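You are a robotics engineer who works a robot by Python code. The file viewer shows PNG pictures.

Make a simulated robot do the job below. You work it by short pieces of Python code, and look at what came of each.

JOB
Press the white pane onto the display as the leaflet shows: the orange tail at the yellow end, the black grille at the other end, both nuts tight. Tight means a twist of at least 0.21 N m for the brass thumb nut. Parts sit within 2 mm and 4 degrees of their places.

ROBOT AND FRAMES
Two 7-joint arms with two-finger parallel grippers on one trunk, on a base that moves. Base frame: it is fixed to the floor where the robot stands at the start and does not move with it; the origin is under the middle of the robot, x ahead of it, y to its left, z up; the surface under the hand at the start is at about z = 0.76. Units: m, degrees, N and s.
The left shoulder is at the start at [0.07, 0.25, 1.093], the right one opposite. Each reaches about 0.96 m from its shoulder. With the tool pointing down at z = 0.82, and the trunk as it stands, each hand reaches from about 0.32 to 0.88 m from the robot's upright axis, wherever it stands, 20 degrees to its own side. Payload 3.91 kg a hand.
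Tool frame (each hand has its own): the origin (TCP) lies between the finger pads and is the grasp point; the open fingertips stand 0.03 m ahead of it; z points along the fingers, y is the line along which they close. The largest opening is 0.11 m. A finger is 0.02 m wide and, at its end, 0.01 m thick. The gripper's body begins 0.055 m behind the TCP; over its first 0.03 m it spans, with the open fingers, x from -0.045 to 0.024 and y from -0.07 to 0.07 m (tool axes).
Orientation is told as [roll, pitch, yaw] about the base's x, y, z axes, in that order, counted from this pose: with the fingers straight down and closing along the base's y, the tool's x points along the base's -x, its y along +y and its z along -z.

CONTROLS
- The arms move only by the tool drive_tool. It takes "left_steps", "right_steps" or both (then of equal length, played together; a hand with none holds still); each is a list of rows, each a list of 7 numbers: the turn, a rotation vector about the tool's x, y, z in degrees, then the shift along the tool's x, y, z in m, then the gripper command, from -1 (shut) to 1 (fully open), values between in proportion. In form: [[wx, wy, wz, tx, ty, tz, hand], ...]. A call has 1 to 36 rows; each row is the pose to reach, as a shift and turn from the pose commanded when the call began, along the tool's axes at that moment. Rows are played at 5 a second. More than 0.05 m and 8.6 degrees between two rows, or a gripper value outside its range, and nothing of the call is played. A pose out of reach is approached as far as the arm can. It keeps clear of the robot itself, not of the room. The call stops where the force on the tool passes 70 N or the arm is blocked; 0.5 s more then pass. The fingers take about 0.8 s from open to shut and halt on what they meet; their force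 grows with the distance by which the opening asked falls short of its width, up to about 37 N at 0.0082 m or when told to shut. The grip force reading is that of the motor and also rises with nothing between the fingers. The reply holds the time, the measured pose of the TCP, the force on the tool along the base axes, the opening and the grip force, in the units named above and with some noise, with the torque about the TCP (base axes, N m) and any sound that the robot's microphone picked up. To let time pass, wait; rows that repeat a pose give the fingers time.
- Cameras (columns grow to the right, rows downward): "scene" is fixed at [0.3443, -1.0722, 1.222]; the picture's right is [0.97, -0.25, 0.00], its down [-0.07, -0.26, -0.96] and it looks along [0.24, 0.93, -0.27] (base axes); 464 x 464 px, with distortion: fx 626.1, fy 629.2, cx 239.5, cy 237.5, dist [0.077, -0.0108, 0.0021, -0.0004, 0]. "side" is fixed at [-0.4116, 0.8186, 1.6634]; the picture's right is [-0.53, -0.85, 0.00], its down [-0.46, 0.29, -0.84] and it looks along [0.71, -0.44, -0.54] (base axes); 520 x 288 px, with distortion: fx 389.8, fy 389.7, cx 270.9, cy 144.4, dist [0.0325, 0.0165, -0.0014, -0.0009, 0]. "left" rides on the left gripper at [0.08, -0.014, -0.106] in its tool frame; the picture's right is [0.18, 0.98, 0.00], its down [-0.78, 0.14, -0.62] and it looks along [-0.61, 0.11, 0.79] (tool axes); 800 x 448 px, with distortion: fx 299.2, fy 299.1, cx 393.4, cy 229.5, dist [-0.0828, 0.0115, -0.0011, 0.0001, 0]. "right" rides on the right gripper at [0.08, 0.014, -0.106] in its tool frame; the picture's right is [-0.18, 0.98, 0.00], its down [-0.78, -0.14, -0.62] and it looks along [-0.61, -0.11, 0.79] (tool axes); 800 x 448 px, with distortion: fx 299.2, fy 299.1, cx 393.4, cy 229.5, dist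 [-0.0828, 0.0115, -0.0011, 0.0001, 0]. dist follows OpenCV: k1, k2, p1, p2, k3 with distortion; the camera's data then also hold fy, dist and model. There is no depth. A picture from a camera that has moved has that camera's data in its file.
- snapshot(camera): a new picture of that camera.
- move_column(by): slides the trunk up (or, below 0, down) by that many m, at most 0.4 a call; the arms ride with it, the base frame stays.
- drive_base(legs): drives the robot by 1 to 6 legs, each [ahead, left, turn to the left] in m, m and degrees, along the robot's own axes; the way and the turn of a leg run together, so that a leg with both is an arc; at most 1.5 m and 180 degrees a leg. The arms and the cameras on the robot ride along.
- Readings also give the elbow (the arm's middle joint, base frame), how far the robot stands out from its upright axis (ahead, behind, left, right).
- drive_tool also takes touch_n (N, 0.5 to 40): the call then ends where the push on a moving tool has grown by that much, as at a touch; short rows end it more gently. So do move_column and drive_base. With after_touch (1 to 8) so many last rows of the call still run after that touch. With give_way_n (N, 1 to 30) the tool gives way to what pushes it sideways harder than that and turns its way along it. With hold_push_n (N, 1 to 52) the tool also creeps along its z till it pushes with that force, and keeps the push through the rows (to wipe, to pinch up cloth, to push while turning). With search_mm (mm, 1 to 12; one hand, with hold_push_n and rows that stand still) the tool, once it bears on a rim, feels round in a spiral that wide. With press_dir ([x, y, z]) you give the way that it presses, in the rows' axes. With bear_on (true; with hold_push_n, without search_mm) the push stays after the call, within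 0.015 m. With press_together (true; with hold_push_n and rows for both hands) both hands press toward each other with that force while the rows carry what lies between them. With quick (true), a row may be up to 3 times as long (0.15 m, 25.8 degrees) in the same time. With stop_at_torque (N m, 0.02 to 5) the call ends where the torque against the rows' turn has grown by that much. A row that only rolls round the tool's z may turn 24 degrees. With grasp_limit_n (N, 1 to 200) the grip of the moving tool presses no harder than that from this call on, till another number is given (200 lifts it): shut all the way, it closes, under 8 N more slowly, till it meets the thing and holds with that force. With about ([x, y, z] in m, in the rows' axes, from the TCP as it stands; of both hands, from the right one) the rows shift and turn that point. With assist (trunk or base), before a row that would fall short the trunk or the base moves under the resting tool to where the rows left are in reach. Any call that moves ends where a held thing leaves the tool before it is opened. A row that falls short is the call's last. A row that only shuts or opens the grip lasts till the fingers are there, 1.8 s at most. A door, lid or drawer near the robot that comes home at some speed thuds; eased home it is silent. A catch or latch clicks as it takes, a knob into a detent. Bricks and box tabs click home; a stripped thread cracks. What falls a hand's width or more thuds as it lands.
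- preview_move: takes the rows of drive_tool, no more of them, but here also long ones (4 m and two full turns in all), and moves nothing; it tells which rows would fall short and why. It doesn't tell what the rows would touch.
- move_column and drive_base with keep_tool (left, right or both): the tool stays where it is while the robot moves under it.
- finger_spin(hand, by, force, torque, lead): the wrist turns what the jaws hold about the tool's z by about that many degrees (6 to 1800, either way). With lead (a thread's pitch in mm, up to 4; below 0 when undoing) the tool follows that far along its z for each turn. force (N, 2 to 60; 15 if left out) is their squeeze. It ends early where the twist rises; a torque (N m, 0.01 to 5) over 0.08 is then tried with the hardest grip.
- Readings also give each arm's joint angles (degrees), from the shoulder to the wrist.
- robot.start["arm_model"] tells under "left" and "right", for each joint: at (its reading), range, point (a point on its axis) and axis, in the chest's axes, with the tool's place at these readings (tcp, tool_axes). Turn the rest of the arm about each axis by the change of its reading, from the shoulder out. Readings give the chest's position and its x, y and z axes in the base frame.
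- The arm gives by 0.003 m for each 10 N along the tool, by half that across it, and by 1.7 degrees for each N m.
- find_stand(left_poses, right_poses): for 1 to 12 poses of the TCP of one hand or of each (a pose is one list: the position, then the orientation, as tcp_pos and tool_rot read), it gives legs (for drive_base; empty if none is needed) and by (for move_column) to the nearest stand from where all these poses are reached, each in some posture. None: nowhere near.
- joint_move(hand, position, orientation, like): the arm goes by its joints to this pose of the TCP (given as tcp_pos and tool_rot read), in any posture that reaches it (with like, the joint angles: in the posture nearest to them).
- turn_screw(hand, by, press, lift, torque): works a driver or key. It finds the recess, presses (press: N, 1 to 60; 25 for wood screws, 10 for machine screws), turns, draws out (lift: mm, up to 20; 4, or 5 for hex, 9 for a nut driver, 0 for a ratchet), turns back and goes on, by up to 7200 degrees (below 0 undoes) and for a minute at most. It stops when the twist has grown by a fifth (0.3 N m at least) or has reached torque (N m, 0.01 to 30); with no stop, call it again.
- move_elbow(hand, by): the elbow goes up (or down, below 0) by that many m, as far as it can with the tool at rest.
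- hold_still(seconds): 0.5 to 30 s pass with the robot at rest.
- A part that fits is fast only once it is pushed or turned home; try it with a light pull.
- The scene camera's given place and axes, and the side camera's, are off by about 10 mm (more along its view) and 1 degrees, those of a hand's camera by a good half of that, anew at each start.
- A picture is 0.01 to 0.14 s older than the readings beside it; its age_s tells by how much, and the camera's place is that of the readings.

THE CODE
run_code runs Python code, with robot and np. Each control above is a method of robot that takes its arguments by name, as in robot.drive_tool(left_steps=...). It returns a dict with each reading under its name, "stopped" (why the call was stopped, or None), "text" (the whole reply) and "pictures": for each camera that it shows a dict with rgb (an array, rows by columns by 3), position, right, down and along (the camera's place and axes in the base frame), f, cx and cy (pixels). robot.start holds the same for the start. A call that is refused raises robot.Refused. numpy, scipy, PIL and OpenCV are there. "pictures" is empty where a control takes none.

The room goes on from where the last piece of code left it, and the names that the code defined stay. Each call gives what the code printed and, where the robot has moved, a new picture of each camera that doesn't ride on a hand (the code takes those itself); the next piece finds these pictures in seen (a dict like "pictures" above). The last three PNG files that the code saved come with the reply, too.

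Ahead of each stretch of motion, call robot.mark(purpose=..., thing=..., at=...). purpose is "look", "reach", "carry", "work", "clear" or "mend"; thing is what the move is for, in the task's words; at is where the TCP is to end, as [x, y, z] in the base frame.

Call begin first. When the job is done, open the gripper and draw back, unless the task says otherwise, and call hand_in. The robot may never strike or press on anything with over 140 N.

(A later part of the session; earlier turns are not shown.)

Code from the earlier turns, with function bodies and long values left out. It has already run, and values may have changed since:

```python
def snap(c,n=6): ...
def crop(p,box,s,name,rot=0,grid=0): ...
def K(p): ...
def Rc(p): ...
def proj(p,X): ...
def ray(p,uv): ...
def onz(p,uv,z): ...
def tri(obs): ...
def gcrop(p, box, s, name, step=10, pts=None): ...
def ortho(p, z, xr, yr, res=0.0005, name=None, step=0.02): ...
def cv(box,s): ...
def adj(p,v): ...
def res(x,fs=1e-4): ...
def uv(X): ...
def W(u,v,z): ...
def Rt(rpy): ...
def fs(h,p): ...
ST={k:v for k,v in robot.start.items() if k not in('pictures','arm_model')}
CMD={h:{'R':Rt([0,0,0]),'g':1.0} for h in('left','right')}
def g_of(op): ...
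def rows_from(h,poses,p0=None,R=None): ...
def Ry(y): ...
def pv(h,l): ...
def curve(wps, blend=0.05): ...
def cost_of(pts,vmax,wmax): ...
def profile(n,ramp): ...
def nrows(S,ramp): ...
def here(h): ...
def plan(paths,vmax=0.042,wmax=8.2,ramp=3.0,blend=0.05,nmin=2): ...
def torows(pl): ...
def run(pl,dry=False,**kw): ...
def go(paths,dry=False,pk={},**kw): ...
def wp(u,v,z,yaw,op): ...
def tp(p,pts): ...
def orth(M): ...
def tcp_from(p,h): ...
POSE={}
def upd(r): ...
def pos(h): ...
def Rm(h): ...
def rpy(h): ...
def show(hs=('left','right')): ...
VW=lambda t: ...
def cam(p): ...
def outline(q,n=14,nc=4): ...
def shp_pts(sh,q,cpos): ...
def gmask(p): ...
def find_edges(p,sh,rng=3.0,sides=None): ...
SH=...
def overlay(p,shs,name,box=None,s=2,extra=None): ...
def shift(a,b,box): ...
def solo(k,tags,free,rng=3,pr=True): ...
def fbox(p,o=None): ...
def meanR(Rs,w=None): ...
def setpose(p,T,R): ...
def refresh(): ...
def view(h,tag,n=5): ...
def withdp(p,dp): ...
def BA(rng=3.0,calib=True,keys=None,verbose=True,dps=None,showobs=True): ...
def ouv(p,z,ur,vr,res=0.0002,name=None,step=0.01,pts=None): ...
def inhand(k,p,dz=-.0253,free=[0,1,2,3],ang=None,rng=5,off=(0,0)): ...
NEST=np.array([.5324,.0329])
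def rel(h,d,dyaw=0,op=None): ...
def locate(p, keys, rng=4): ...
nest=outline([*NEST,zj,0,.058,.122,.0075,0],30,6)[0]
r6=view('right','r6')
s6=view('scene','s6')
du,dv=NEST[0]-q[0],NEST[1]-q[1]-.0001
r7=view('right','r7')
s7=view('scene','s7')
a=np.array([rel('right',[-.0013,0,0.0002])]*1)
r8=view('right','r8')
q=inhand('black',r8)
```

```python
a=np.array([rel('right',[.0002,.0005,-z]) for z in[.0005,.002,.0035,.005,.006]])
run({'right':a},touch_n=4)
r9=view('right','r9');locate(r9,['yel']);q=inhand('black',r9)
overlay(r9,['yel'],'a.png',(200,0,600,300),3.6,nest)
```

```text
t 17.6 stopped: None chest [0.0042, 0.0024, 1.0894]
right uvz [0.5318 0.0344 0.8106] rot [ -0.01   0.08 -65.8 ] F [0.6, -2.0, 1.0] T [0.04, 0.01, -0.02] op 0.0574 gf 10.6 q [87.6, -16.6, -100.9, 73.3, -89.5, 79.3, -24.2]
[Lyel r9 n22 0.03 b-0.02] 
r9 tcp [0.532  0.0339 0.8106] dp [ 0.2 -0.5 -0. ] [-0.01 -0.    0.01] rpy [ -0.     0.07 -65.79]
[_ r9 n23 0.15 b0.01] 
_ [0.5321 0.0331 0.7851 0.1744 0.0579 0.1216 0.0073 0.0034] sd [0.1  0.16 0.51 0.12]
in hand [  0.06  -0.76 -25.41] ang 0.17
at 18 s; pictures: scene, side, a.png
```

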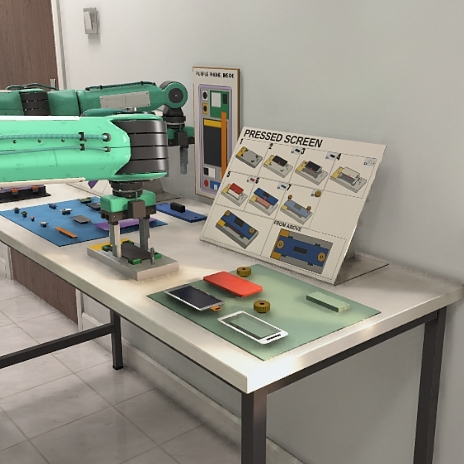

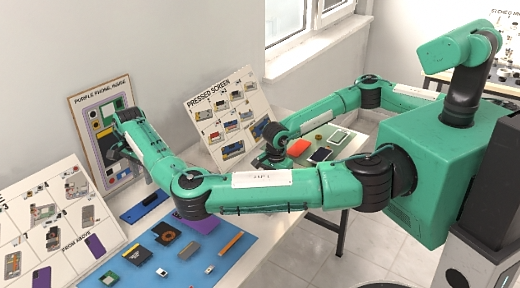

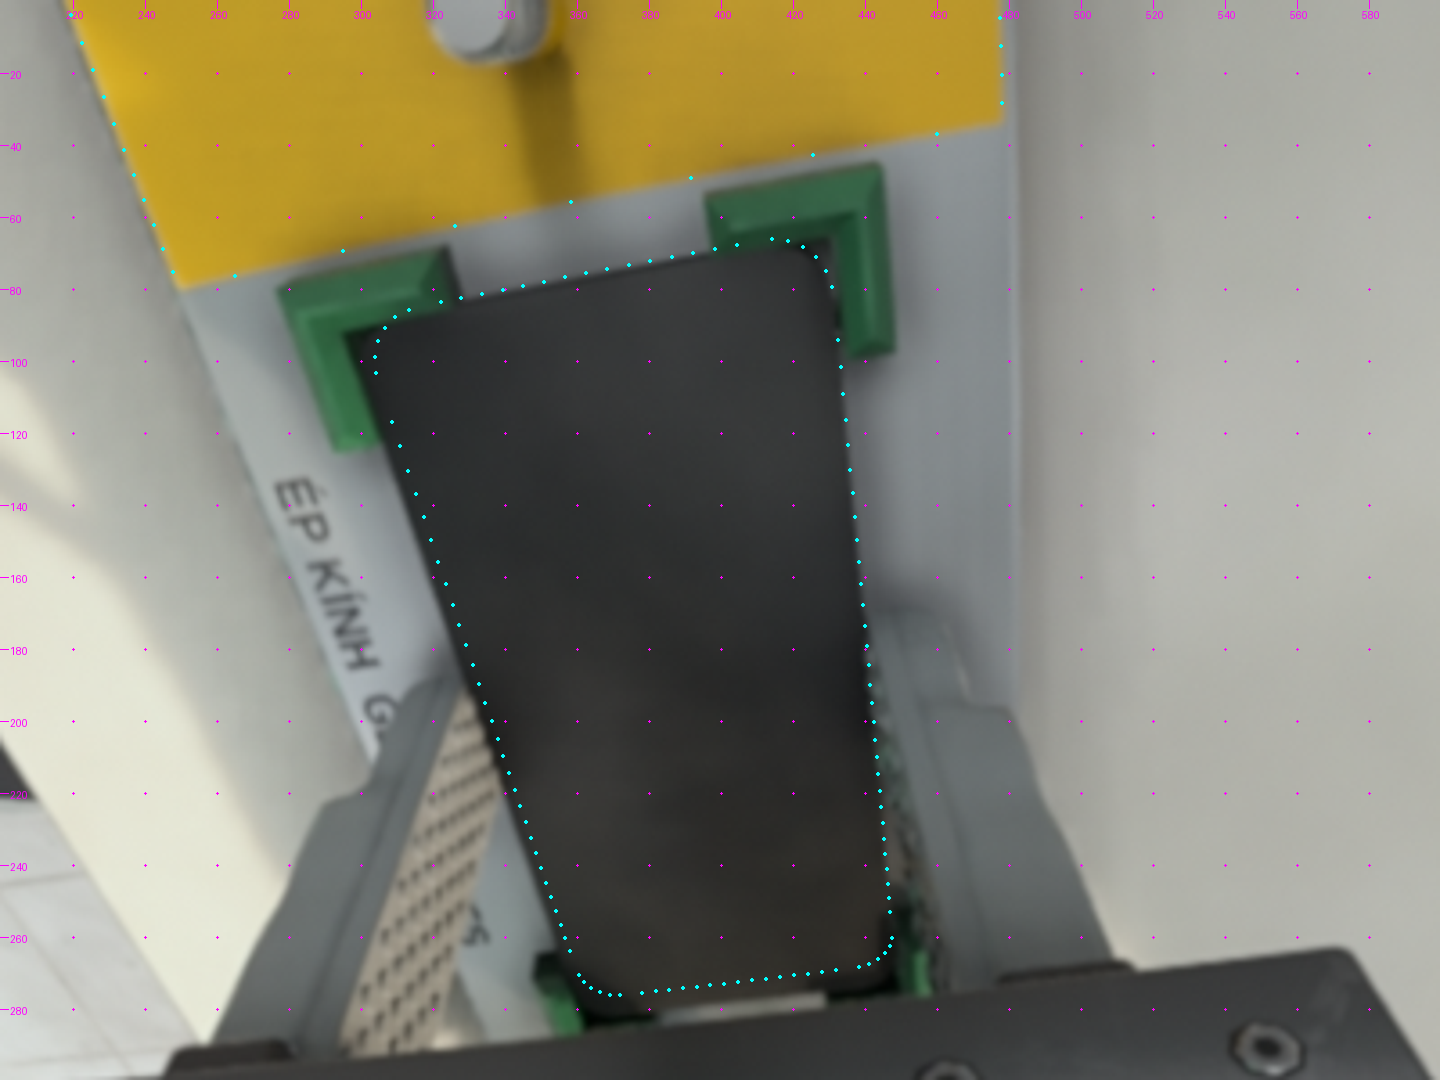

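```python
robot.mark(purpose='clear',thing='black pad',at=list(W(.532,.02,.87)))
a=np.array([rel('right',[0,0,-.001]),rel('right',[0,0,-.001],0,.066),rel('right',[0,0,-.001],0,.074),rel('right',[0,0,.002],0,.076),rel('right',[0,0,.012],0,.076),rel('right',[0,-.002,.03],-2,.076),rel('right',[0,-.008,.05],-7,.076),rel('right',[0,-.014,.06],-10,.076)])
run({'right':a})
r10=view('right','r10');l3=view('left','l3');s10=view('scene','s10')
SH['blackJ']=dict(SH['black'],q=[*NEST,.7825,0,.0579,.1216,.0073,.003],views=['r10','l3'],free=[0,1,2,3])
SH['yel']['views']+=['r10','r9','r5','l3']
BA(4,verbose=False);BA(2,showobs=False)
overlay(r10,['yel','blackJ'],'a.png',(200,0,600,300),3.6)
overlay(s10,['blackJ'],'b.png',(80,210,190,290),12)
```

```text
t 20.0 stopped: None chest [0.0041, 0.0025, 1.0894]
right uvz [0.5331 0.019  0.8686] rot [ -0.11   0.05 -75.53] F [0.9, -0.2, -0.2] T [-0.02, 0.01, -0.02] op 0.0772 gf 0.1 q [92.4, -14.1, -96.8, 76.1, -86.0, 83.3, -14.6]
mat [ 0.5952 -0.3246  0.7606 -0.0396  0.2851  0.3355  0.      0.    ] sd [0.27 0.41 0.7  0.06 0.36 0.46]
black [ 0.6878 -0.4072  0.7738  0.0438  0.0579  0.1217  0.0073  0.0034] sd [0.28 0.43 0.75 0.07 0.22 0.36 0.24 0.44]
red [ 0.599  -0.2385  0.7755  0.9164  0.0582  0.1223  0.0084  0.0038] sd [0.25 0.38 0.74 0.13 0.4  0.48 0.53 0.46]
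dark [ 0.5029 -0.2461  0.7734  0.0674  0.0515  0.1008  0.      0.    ] sd [0.26 0.38 0.68 0.11 0.25 0.31]
pane [ 0.5031 -0.4076  0.7717  0.108   0.0582  0.1223  0.0077  0.0004] sd [0.31 0.42 0.69 0.08 0.22 0.23 0.23 0.17]
n1h [ 0.5715 -0.3564  0.7768  0.      0.008   0.      0.      0.    ] sd [0.29 0.39 0.68 0.14]
n2h [ 0.6634 -0.1971  0.7777  0.      0.0067  0.      0.      0.    ] sd [0.47 0.48 0.82 0.71]
plate [ 0.8495  0.3159  0.7668 -0.0249  0.0579  0.2091  0.      0.0066] sd [0.42 0.57 1.09 0.09 0.44 1.27 1.  ]
yel [0.5325 0.1217 0.7796 0.0234 0.0998 0.0396 0.     0.    ] sd [0.27 0.37 0.71 0.07 0.26 0.31]
blackJ [0.5321 0.0333 0.7819 0.04   0.0579 0.1216 0.0073 0.003 ] sd [0.32 0.4  0.77 0.13]
l1 tcp [0.8495 0.3249 0.8995] dp [-0.   0.2 -0.1] [ 0.02 -0.01  0.01] rpy [ -0.09   0.06 -65.63]
right0 tcp [ 0.4603 -0.328   1.1266] dp [-0.1 -0.1  0.2] [-0.02 -0.01 -0.  ] rpy [-0.03  0.08  0.  ]
r2b tcp [ 0.6868 -0.4052  0.7985] dp [-0.4 -0.2 -0.1] [-0.06  0.    0.05] rpy [ -0.32  -0.07 -65.65]
r9 tcp [0.5321 0.034  0.8107] dp [ 0.3 -0.4  0.1] [-0.   -0.01  0.  ] rpy [ -0.     0.08 -65.8 ]
r10 tcp [0.5328 0.0193 0.8688] dp [-0.3  0.2  0.1] [ 0.03  0.02 -0.  ] rpy [ -0.14   0.08 -75.53]
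left0 tcp [0.5984 0.0686 1.031 ] dp [ 0.1 -0.2  0.1] [ 0.01 -0.02 -0.05] rpy [-0.    0.11  0.07]
l3 tcp [0.8496 0.3249 0.8995] dp [-0.1 -0.   0.1] [-0.    0.02 -0.01] rpy [ -0.12   0.03 -65.66]
r1 tcp [ 0.6862 -0.4077  0.8672] dp [-0.1 -0.7 -0.4] [ 0.05  0.01 -0.02] rpy [ -0.07  -0.04 -65.74]
r4 tcp [0.528  0.0324 0.8479] dp [0.2 0.1 0.1] [ 0.01 -0.01  0.01] rpy [  0.06  -0.   -65.71]
r3 tcp [ 0.6883 -0.4067  0.7997] dp [0.5 1.2 0.4] [ 0.02 -0.03 -0.04] rpy [ -0.21  -0.11 -65.75]
r5 tcp [0.5341 0.0352 0.8195] dp [-0.1 -0.1 -0.3] [-0.01  0.    0.01] rpy [  0.     0.03 -65.7 ]
left [-0.0035 -0.0008  0.0008] [ 0.0865 -0.7521  0.2172] sd [0.0002 0.0003 0.0007] [0.0856 0.0691 0.0606]
right [ 0.0041 -0.     -0.0044] [ 0.3388 -0.1157 -0.6502] sd [0.0002 0.0003 0.0007] [0.0575 0.0684 0.0567]
scene [ 0.006   0.0064 -0.0063] [-1.2462  1.0872  0.157 ] sd [0.0012 0.0014 0.0017] [0.0576 0.0537 0.0517]
side [-0.0026 -0.0117  0.0058] [-1.153   0.2266 -0.5738] sd [0.0048 0.0041 0.0028] [0.146  0.1709 0.1424]
FG [0.0095 0.001  0.03  ]
at 20 s; pictures: scene, side, a.png, b.png
```

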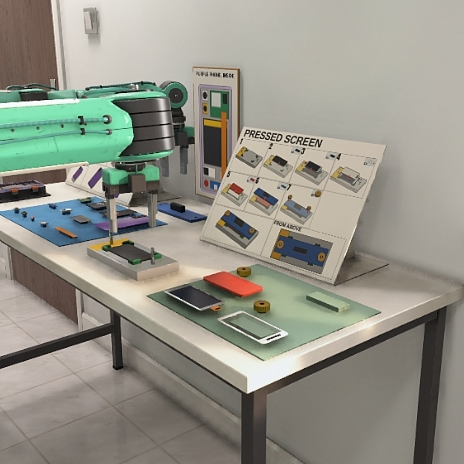

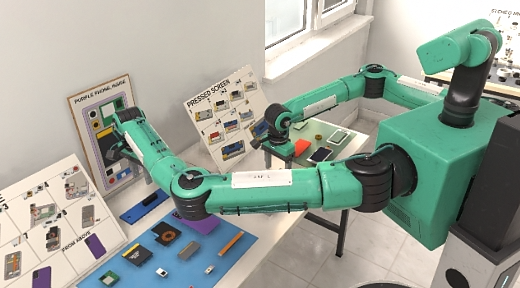

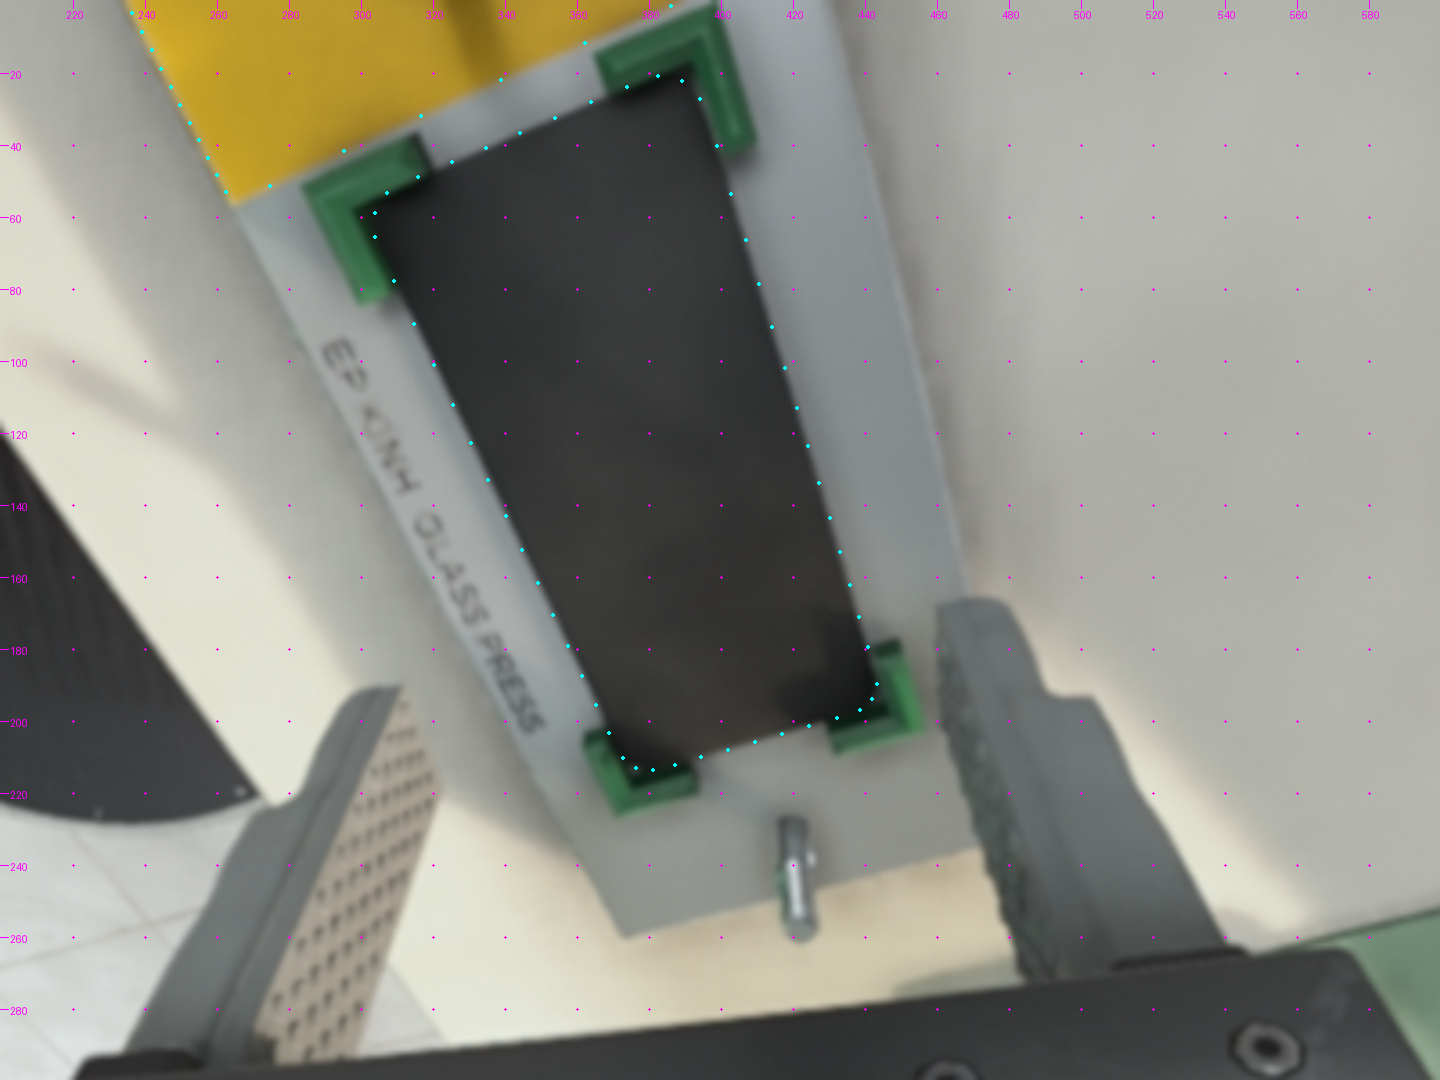

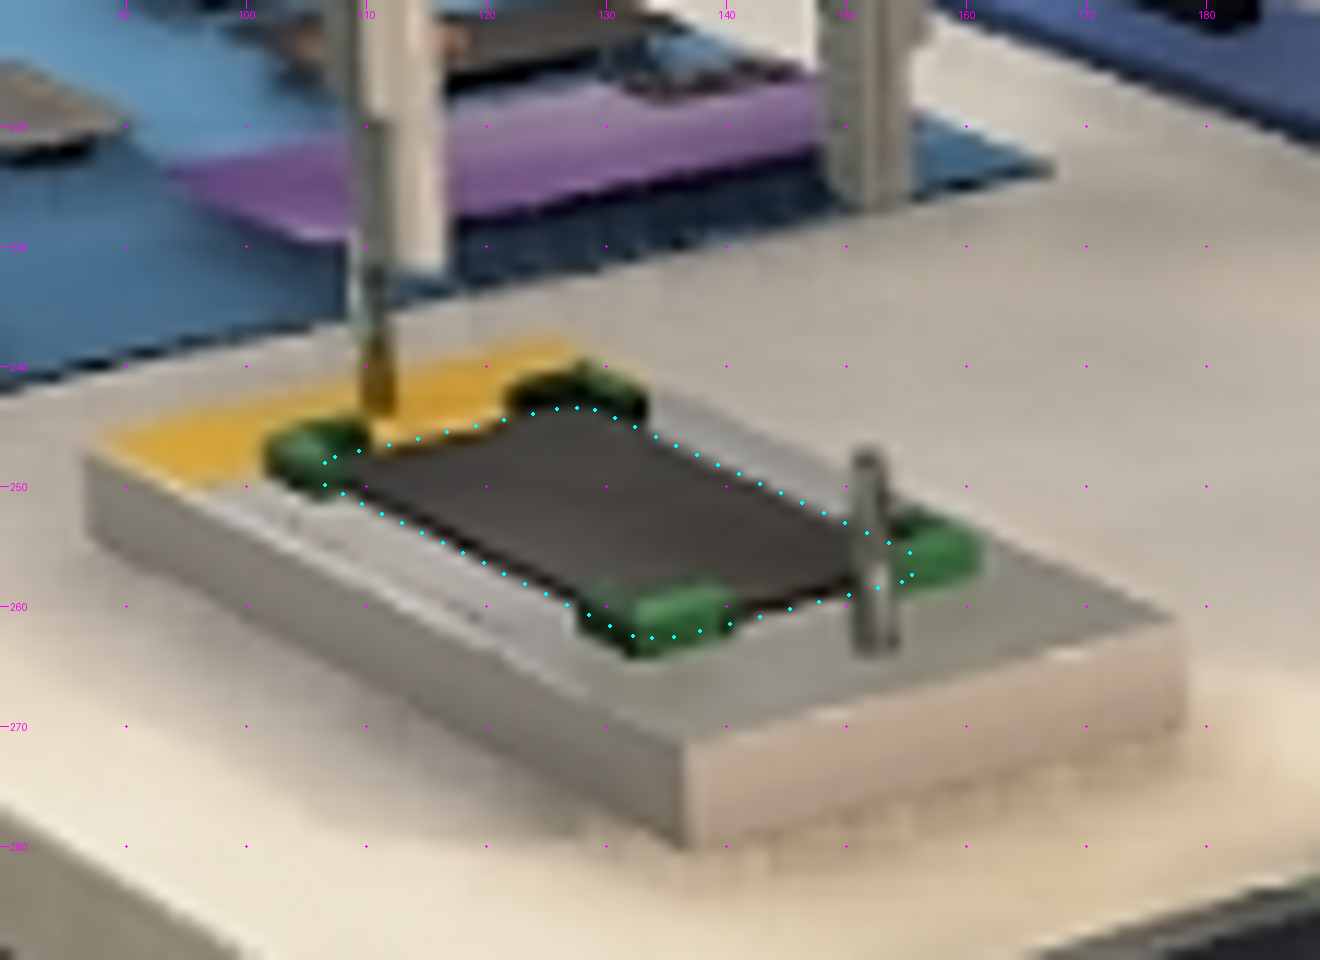

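```python
NEST=np.array([.5324,.0330])
def profile(n,ramp):
    k=np.arange(n)+.5
    return np.sin(np.minimum(1,k/2.5)*np.pi/2)**1.3*np.sin(np.minimum(1,(n-k)/ramp)*np.pi/2)**2
SH['disp']=dict(q=[.503,-.2415,.7732,0.07,.058,.122,.0077,.0026],nc=3,free=[0,1,3,4,5],views=['left0','right0','r1'])
BA(3,False,['disp'],False);BA(2,False,['disp'])
q=SH['disp']['q']
paths={'right':[wp(.525,-.04,.885,-110,.076),wp(q[0],q[1],.875,-235,.076),wp(q[0],q[1],.818,-245.63,.076)]}
go(paths,dry=True,pk=dict(ramp=6,blend=.04))
robot.mark(purpose='reach',thing='display',at=list(W(q[0],q[1],.80)))
go(paths,pk=dict(ramp=6,blend=.04))
r11=view('right','r11')
for k in['dark','red','mat','n2h']: SH[k]['views'].append('r11')
SH['disp']['views']=[]
BA(5,verbose=False);BA(2,showobs=False)
overlay(r11,['dark','disp','red','mat','n2h'],'a.png',(0,0,600,300),2.6)
```

```text
[disp left0 n47 0.13 b-0.10] [disp right0 n51 0.12 b-0.17] [disp r1 n17 0.29 b-0.06] 
disp [ 0.5014 -0.2423  0.7732  0.0147  0.055   0.1227  0.0077  0.0026] sd [0.06 0.09 0.1  0.23 0.24]
25 rows; every row is in reach
t 25.9 stopped: None chest [0.0055, 0.002, 1.0905]
right uvz [ 0.5012 -0.2431  0.8181] rot [  0.21  -0.1  114.55] F [-0.1, 0.5, 0.1] T [0.0, 0.01, -0.01] op 0.0772 gf 0.1 q [93.3, 18.8, -105.8, 96.7, -88.5, 74.9, 142.6]
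mat [ 0.5951 -0.3249  0.7605 -0.0477  0.2854  0.3357  0.      0.    ] sd [0.24 0.29 0.58 0.05 0.33 0.44]
black [ 0.6878 -0.4074  0.7734  0.0466  0.058   0.1218  0.0073  0.0033] sd [0.26 0.32 0.63 0.07 0.22 0.35 0.24 0.44]
red [ 0.599  -0.2387  0.7752  0.8412  0.0582  0.1222  0.008   0.0039] sd [0.22 0.26 0.58 0.1  0.29 0.32 0.32 0.34]
dark [ 0.5029 -0.2462  0.7732  0.0777  0.0516  0.1007  0.      0.    ] sd [0.22 0.26 0.56 0.08 0.18 0.24]
pane [ 0.5031 -0.4077  0.7717  0.0965  0.0582  0.1224  0.0077  0.0005] sd [0.27 0.3  0.57 0.08 0.22 0.22 0.23 0.17]
n1h [ 0.5715 -0.3565  0.7767  0.      0.0081  0.      0.      0.    ] sd [0.26 0.27 0.57 0.14]
n2h [ 0.6637 -0.1974  0.7767  0.      0.0075  0.      0.      0.    ] sd [0.44 0.38 0.66 0.36]
plate [ 0.8496  0.3157  0.7658 -0.0251  0.0581  0.2097  0.      0.0064] sd [0.42 0.53 0.96 0.09 0.43 1.25 1.  ]
yel [0.5324 0.1215 0.7793 0.0374 0.0998 0.0396 0.     0.    ] sd [0.26 0.3  0.6  0.07 0.26 0.31]
blackJ [0.5321 0.0331 0.7817 0.0335 0.0579 0.1216 0.0073 0.003 ] sd [0.31 0.33 0.67 0.13]
l1 tcp [0.8496 0.325  0.8994] dp [ 0.1  0.2 -0.2] [ 0.01 -0.01  0.01] rpy [ -0.09   0.05 -65.63]
right0 tcp [ 0.4603 -0.3279  1.1264] dp [-0.1 -0.   0. ] [-0.02  0.   -0.03] rpy [-0.03  0.1  -0.03]
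r2b tcp [ 0.6868 -0.4053  0.7985] dp [-0.4 -0.3 -0. ] [-0.04  0.    0.03] rpy [ -0.32  -0.06 -65.68]
r9 tcp [0.5321 0.034  0.8107] dp [ 0.3 -0.4  0.1] [-0.   -0.    0.01] rpy [ -0.     0.08 -65.79]
r10 tcp [0.5328 0.0193 0.8687] dp [-0.3  0.2  0.1] [ 0.04  0.02 -0.  ] rpy [ -0.14   0.08 -75.53]
left0 tcp [0.5985 0.0686 1.031 ] dp [ 0.2 -0.2  0. ] [ 0.01 -0.01 -0.05] rpy [-0.01  0.11  0.07]
l3 tcp [0.8497 0.3249 0.8994] dp [-0.1 -0.   0. ] [-0.    0.01 -0.01] rpy [ -0.12   0.03 -65.66]
r1 tcp [ 0.6863 -0.4077  0.8673] dp [-0.1 -0.7 -0.3] [ 0.04 -0.01 -0.05] rpy [ -0.05  -0.04 -65.76]
r4 tcp [0.528  0.0324 0.8479] dp [0.2 0.1 0.1] [ 0.01 -0.01 -0.01] rpy [  0.06  -0.   -65.72]
r11 tcp [ 0.5009 -0.243   0.8183] dp [-0.3  0.1  0.1] [ 0.04 -0.01  0.12] rpy [  0.2   -0.15 114.67]
r3 tcp [ 0.6884 -0.4067  0.7997] dp [0.6 1.2 0.4] [ 0.03 -0.03 -0.06] rpy [ -0.21  -0.1  -65.76]
r5 tcp [0.534  0.0351 0.8195] dp [-0.2 -0.1 -0.3] [-0.01  0.    0.01] rpy [  0.     0.03 -65.7 ]
left [-0.0034 -0.0007  0.0011] [ 0.135  -0.7817  0.1979] sd [0.0002 0.0003 0.0006] [0.0837 0.0685 0.0602]
right [ 0.0042 -0.0001 -0.0042] [ 0.312  -0.1299 -0.6892] sd [0.0002 0.0003 0.0005] [0.0524 0.0615 0.0518]
scene [ 0.0061  0.0051 -0.0063] [-1.3186  1.0916  0.1921] sd [0.0012 0.0013 0.0017] [0.0541 0.0531 0.0495]
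side [-0.0039 -0.0127  0.0059] [-1.2005  0.2781 -0.6446] sd [0.0048 0.0041 0.0028] [0.146  0.1714 0.1418]
FG [0.0094 0.0009 0.03  ]
at 26 s; pictures: scene, side, a.png
```

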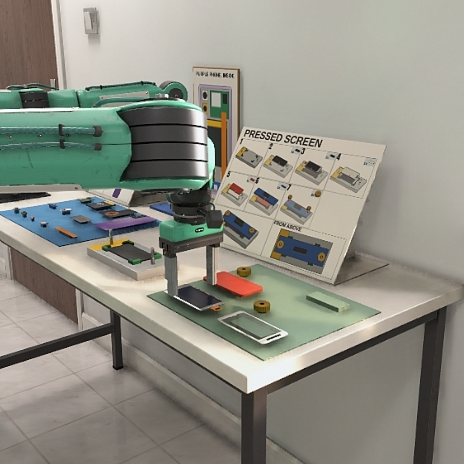

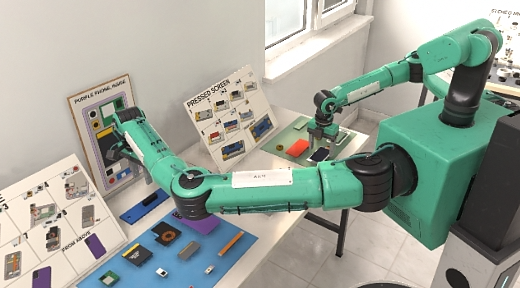

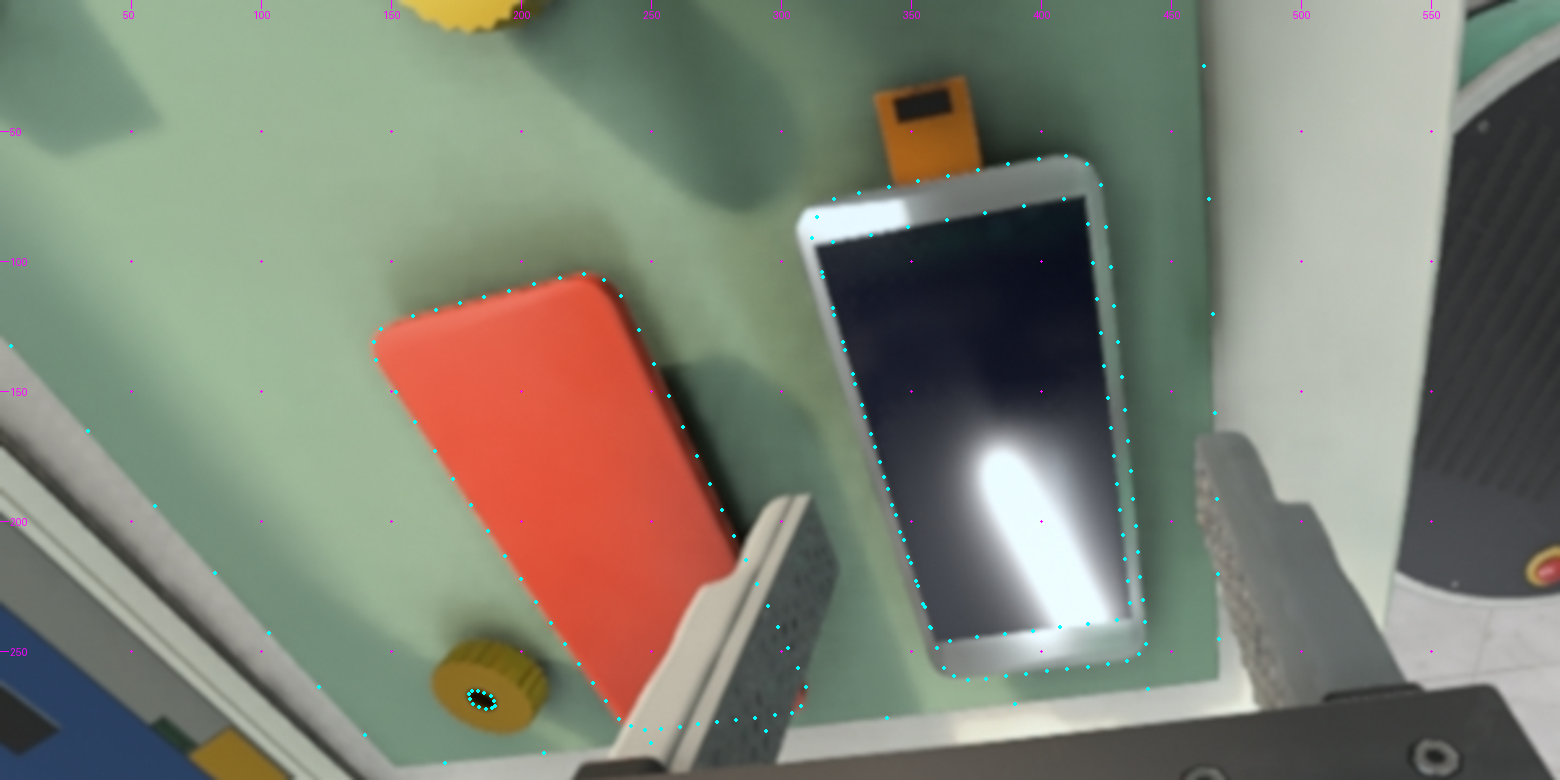

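```python
SH['disp']['q']=[.5029,-.242,.7732,.08,.058,.122,.0077,.0026]
q=solo('disp',['r11'],[0,1,4,5],1.5)
ouv(r11,.7732,(.465,.54),(-.33,-.17),.0001,'a.png',.005,shp_pts(SH['disp'],q,cam(r11)['position'])[0]);
```

```text
[_ r11 n47 0.22 b-0.08] 
_ [ 0.5028 -0.2427  0.7732  0.08    0.058   0.1217  0.0077  0.0026] sd [0.05 0.09 0.23 0.28]
at 26 s; pictures: a.png
```

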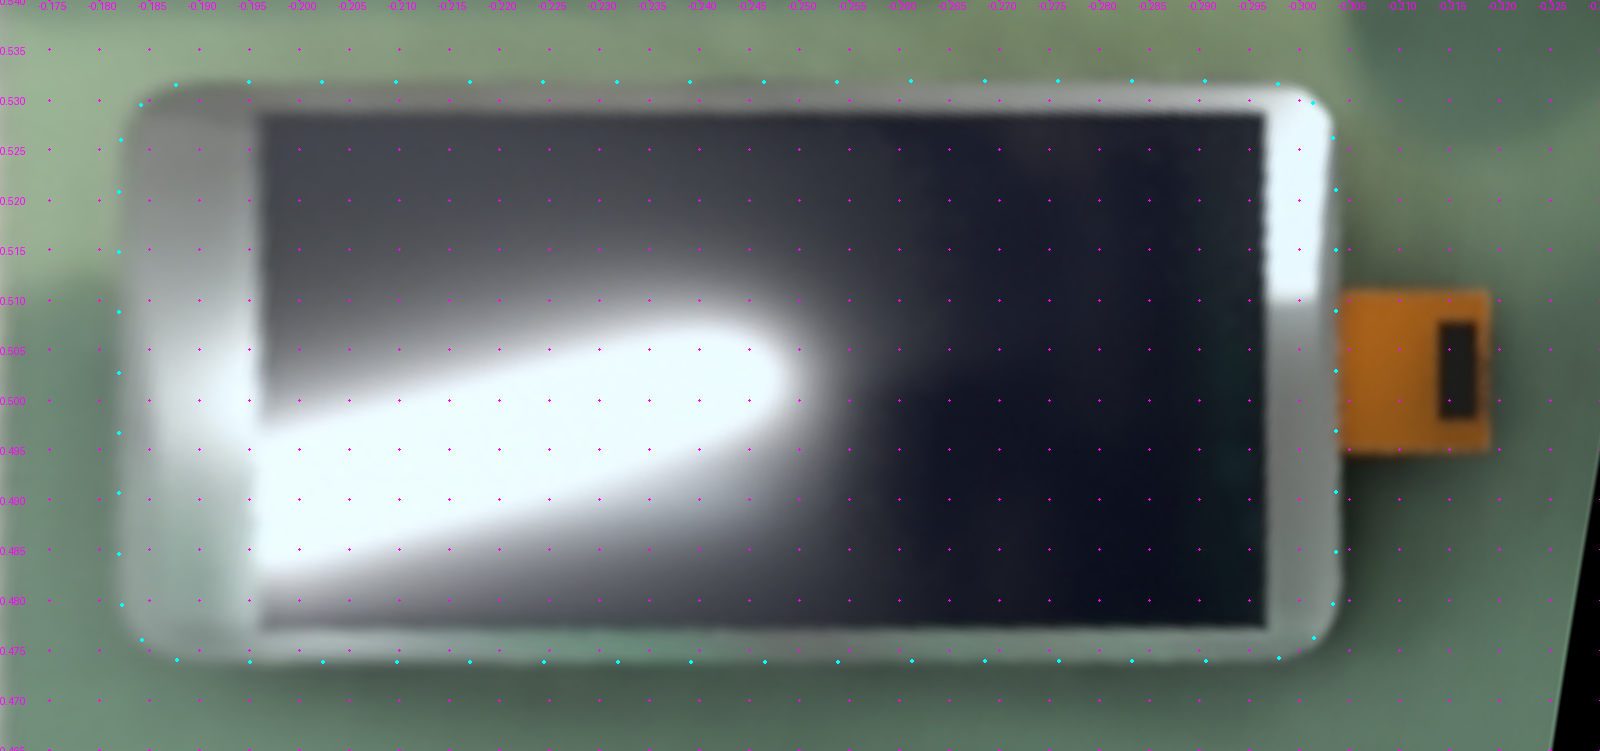

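```python
POSE['right']=(r11['T'],r11['RT'])
def descend_grip(h,tgt,op,limit,vmax=.008):
    pl=plan({h:[tgt[:4]+[op]]},vmax=vmax,ramp=3,nmin=4)
    last=pl[h][-1].copy();last[4]=0
    pl[h]=np.vstack([pl[h],last])
    return run(pl,grasp_limit_n=limit)
descend_grip('right',wp(.5029,-.2429,.7993,CMD['right']['yaw']-.2,0),.070,12)
r12=view('right','r12')
locate(r12,['mat','red','n2h'])
q=solo('dark',['r12'],[0,1,2,3],4);print((q[:3]-uv(r12['T']))*1000)
overlay(r12,['dark','red'],'a.png',(100,0,600,300),3)
```

```text
t 28.5 stopped: None chest [0.0055, 0.0021, 1.0905]
right uvz [ 0.5035 -0.2431  0.8011] rot [ -0.01   0.11 114.14] F [0.4, 0.4, -0.8] T [-0.01, -0.02, 0.03] op 0.0573 gf 10.1 q [91.8, 18.2, -106.7, 95.6, -90.1, 73.7, 143.0]
[Lmat r12 n11 0.08 b0.25] [Lred r12 n28 0.07 b0.08] [Ln2h r12 n12 0.09 b0.02] 
r12 tcp [ 0.5037 -0.2428  0.8002] dp [ 0.2  0.3 -0.9] [0.03 0.12 0.04] rpy [  0.11   0.08 114.18]
[_ r12 n30 0.08 b0.20] 
_ [ 0.5037 -0.2462  0.7734 -0.0347  0.0516  0.1007  0.      0.    ] sd [0.08 0.18 0.43 0.09]
[ -0.0377  -3.3845 -26.7576]
at 29 s; pictures: scene, side, a.png
```

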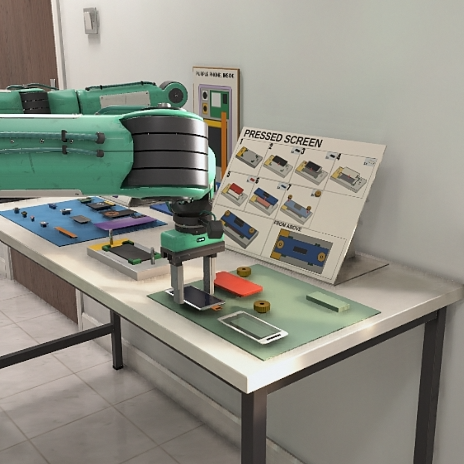

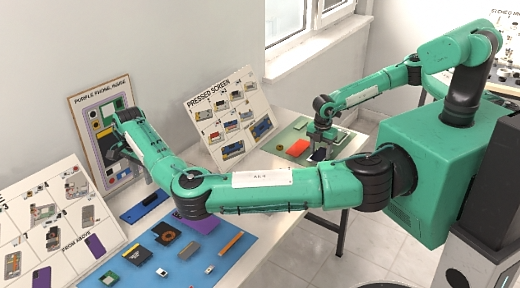

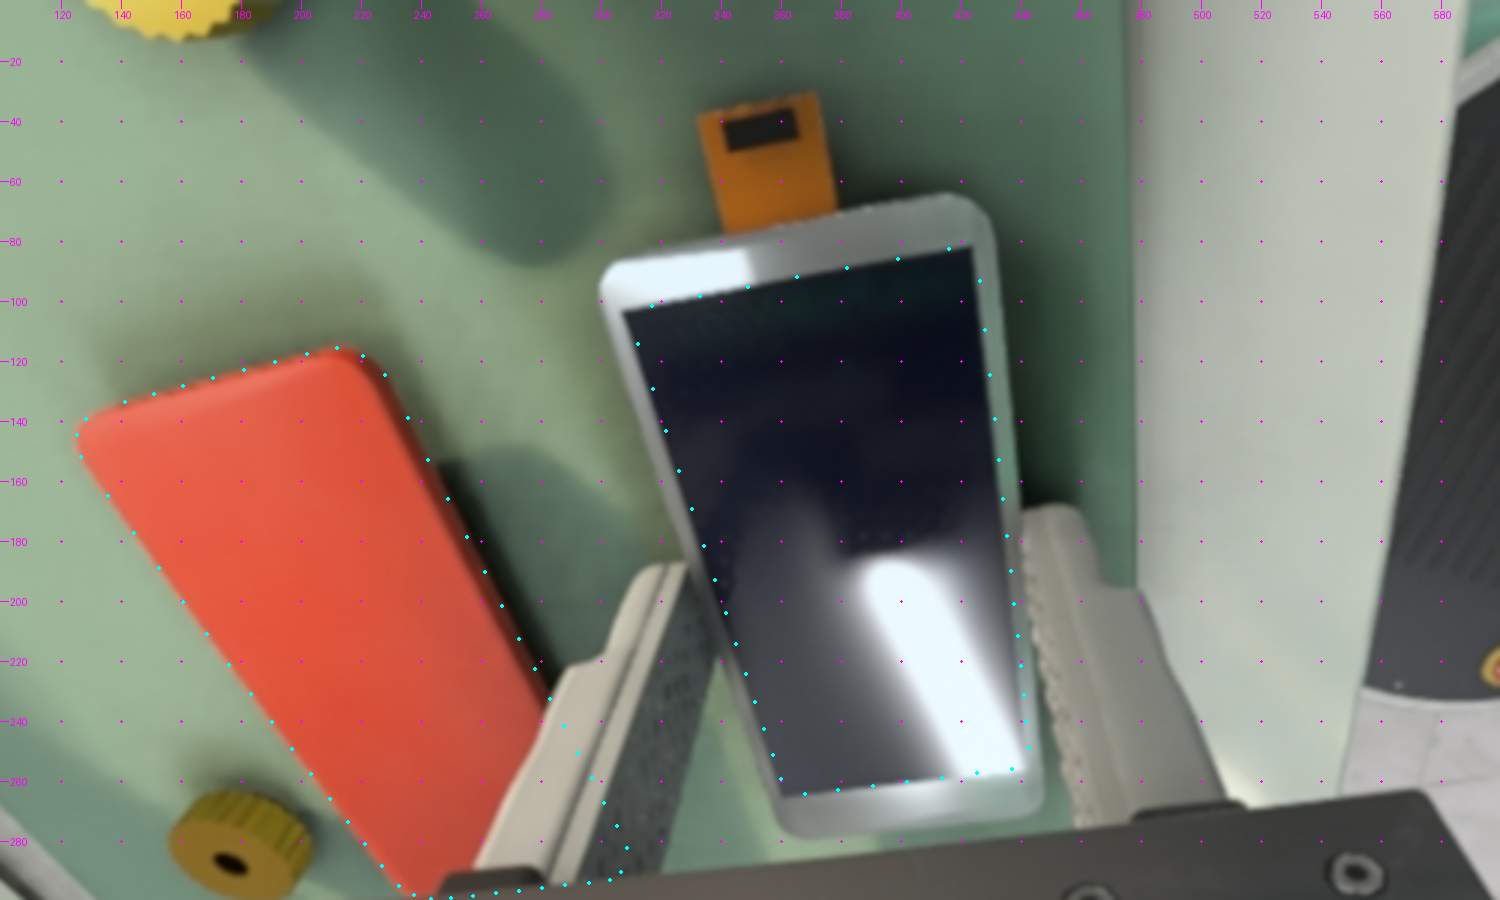

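```python
p0=uv(pos('right'));y0=CMD['right']['yaw']
paths={'right':[wp(p0[0],p0[1],.812,y0,0),wp(p0[0],p0[1],.875,y0+10,0),wp(*NEST,.885,-68,0),wp(*NEST,.85,-65.75,0),wp(*NEST,.8225,-65.75,0)]}
go(paths,dry=True,pk=dict(ramp=7,blend=.04))
robot.mark(purpose='carry',thing='display',at=list(W(*NEST,.812)))
pl=plan(paths,ramp=7,blend=.04);print(np.c_[uv(pl['right'][:,:3]),pl['right'][:,3]])
run(pl)
r13=view('right','r13');locate(r13,['yel'])
q=inhand('dark',r13,-.0268,off=(0,.0033))
overlay(r13,['yel'],'a.png',(200,0,600,300),3.6,outline(q)[0])
```

```text
29 rows; every row is in reach
[[   0.5037   -0.2428    0.8089 -245.677 ]
 [   0.5037   -0.2428    0.8378 -241.719 ]
 [   0.5043   -0.2374    0.8627 -234.515 ]
 [   0.5054   -0.2267    0.8714 -226.6693]
 [   0.5067   -0.2146    0.8752 -218.8133]
 [   0.508    -0.2019    0.8765 -210.958 ]
 [   0.5093   -0.189     0.8769 -203.1037]
 [   0.5107   -0.1761    0.8774 -195.2494]
 [   0.512    -0.1632    0.8779 -187.3951]
 [   0.5133   -0.1503    0.8784 -179.5408]
 [   0.5147   -0.1374    0.8788 -171.6865]
 [   0.516    -0.1245    0.8793 -163.8322]
 [   0.5174   -0.1116    0.8798 -155.9779]
 [   0.5187   -0.0987    0.8802 -148.1235]
 [   0.5201   -0.0858    0.8807 -140.2692]
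 [   0.5214   -0.0729    0.8812 -132.4149]
 [   0.5227   -0.0599    0.8816 -124.5606]
 [   0.5241   -0.047     0.8821 -116.7063]
 [   0.5254   -0.0341    0.8826 -108.852 ]
 [   0.5268   -0.0212    0.883  -100.9977]
 [   0.5281   -0.0083    0.8835  -93.1434]
 [   0.5294    0.0045    0.8836  -85.2887]
 [   0.5307    0.0171    0.8821  -77.5322]
 [   0.5319    0.0281    0.8775  -70.5381]
 [   0.5324    0.033     0.859   -66.383 ]
 [   0.5324    0.033     0.8388  -65.7597]
 [   0.5324    0.033     0.8274  -65.75  ]
 [   0.5324    0.033     0.823   -65.75  ]
 [   0.5324    0.033     0.8225  -65.75  ]]
t 30.1 stopped: stopped in row 5 (right hand): the held thing left the tool; the commanded pose is now the measured one chest [0.0045, 0.0021, 1.0888]
right uvz [ 0.506  -0.2198  0.8744] rot [ -0.1   -0.07 138.39] F [0.4, -0.1, -0.4] T [0.03, 0.04, 0.03] op 0.0456 gf 0.5 q [97.4, 16.8, -102.4, 96.8, -84.2, 78.8, 120.2]
  >> stopped in row 5 (right hand): the held thing left the tool; the commanded pose is now the measured one

r13 tcp [ 0.5052 -0.22    0.8739] dp [0. 0. 0.] [0. 0. 0.] rpy [ -0.06  -0.24 138.5 ]
[_ r13 n5 0.07 b0.00] 
_ [ 0.4975 -0.1838  0.8169 -1.7259  0.0516  0.1007  0.      0.    ] sd [ 1.92 70.92 70.29  1.13]
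in hand [ -7.68  36.21 -57.1 ] ang -1.73
at 31 s; pictures: scene, side, a.png
```

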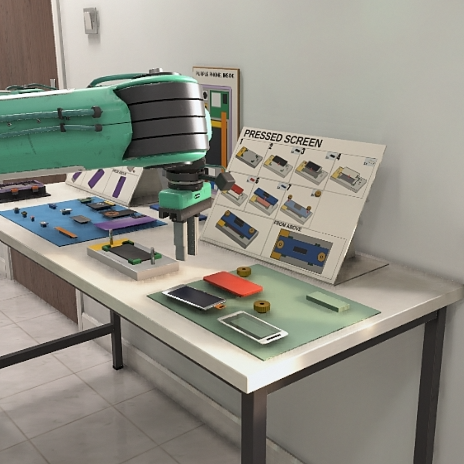

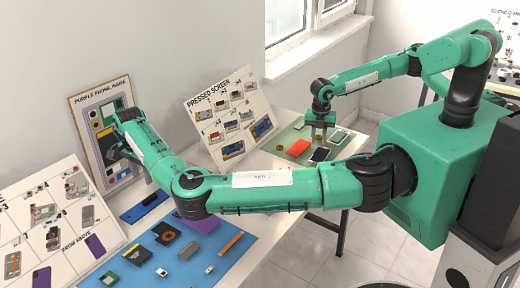

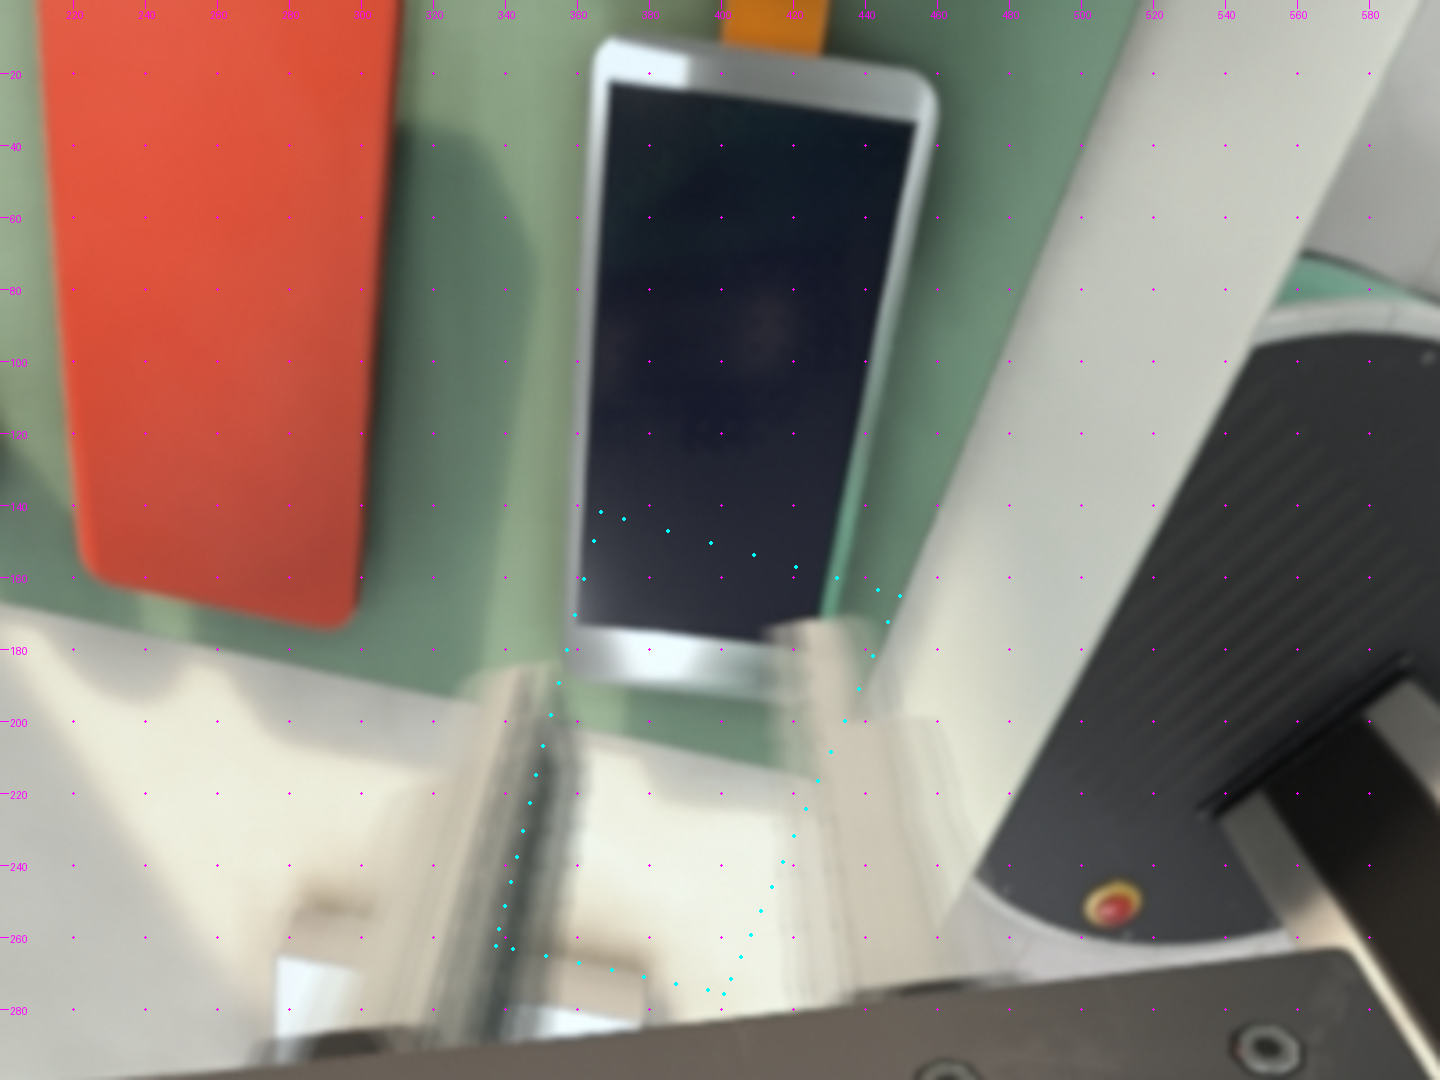

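```python
print(ST['text'])
r14=view('right','r14');r14['op']=.02;s14=view('scene','s14')
locate(r14,['mat','red'])
ouv(r14,.7732,(.45,.64),(-.33,-.14),.00016,'a.png',.01,np.vstack([outline(SH['dark']['q'])[0],outline(SH['red']['q'])[0]]))
overlay(s14,['dark'],'b.png',(140,260,280,325),10)
crop(r14,(0,0,800,448),2,'c.png')
```

```text
clock: 30.1
left_tcp_pos: [0.641, 0.6452, 0.8996]
left_tool_rot: [-0.1, 0.0, -65.6]
left_force: [0.3, 0.5, 0.1]
left_wrist_torque: [-0.02, -0.01, -0.01]
left_opening: 0.0498
left_grip_force: 0.1
left_joint angles: [80.6, 62.5, -72.9, 59.1, 81.7, -95.2, -70.1]
left_elbow: [0.2696, 0.5971, 1.0638]
right_tcp_pos: [0.551, 0.0079, 0.8751]
right_tool_rot: [-0.2, -0.1, 138.4]
right_force: [0.4, -0.1, -0.4]
right_wrist_torque: [0.03, 0.04, 0.03]
right_opening: 0.0456
right_grip_force: 0.5
right_joint angles: [97.4, 16.8, -102.4, 96.8, -84.2, 78.8, 120.2]
right_elbow: [0.4568, -0.3454, 1.134]
right joints allow a turn about the tool's z of: [50.0, -290.0]
trunk travel left (down, up): [-0.524, 0.416]
robot x, y, heading: [0.0007, -0.0025, 0.1]
stands out: [0.701, 0.29, 0.74, 0.414]
chest position: [0.0045, 0.0021, 1.0888]
chest axes: [[1.0, -0.0001, -0.0042], [0.0001, 1.0, -0.0016], [0.0042, 0.0016, 1.0]]
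stopped in row 5 (right hand): the held thing left the tool; the commanded pose is now the measured one
[Lmat r14 n15 0.08 b0.06] [Lred r14 n40 0.11 b0.03] 
r14 tcp [ 0.5059 -0.2206  0.8732] dp [ 0.1 -0.1 -1.2] [0.   0.09 0.08] rpy [ -0.04  -0.11 138.54]
at 33 s; pictures: a.png, b.png, c.png
```

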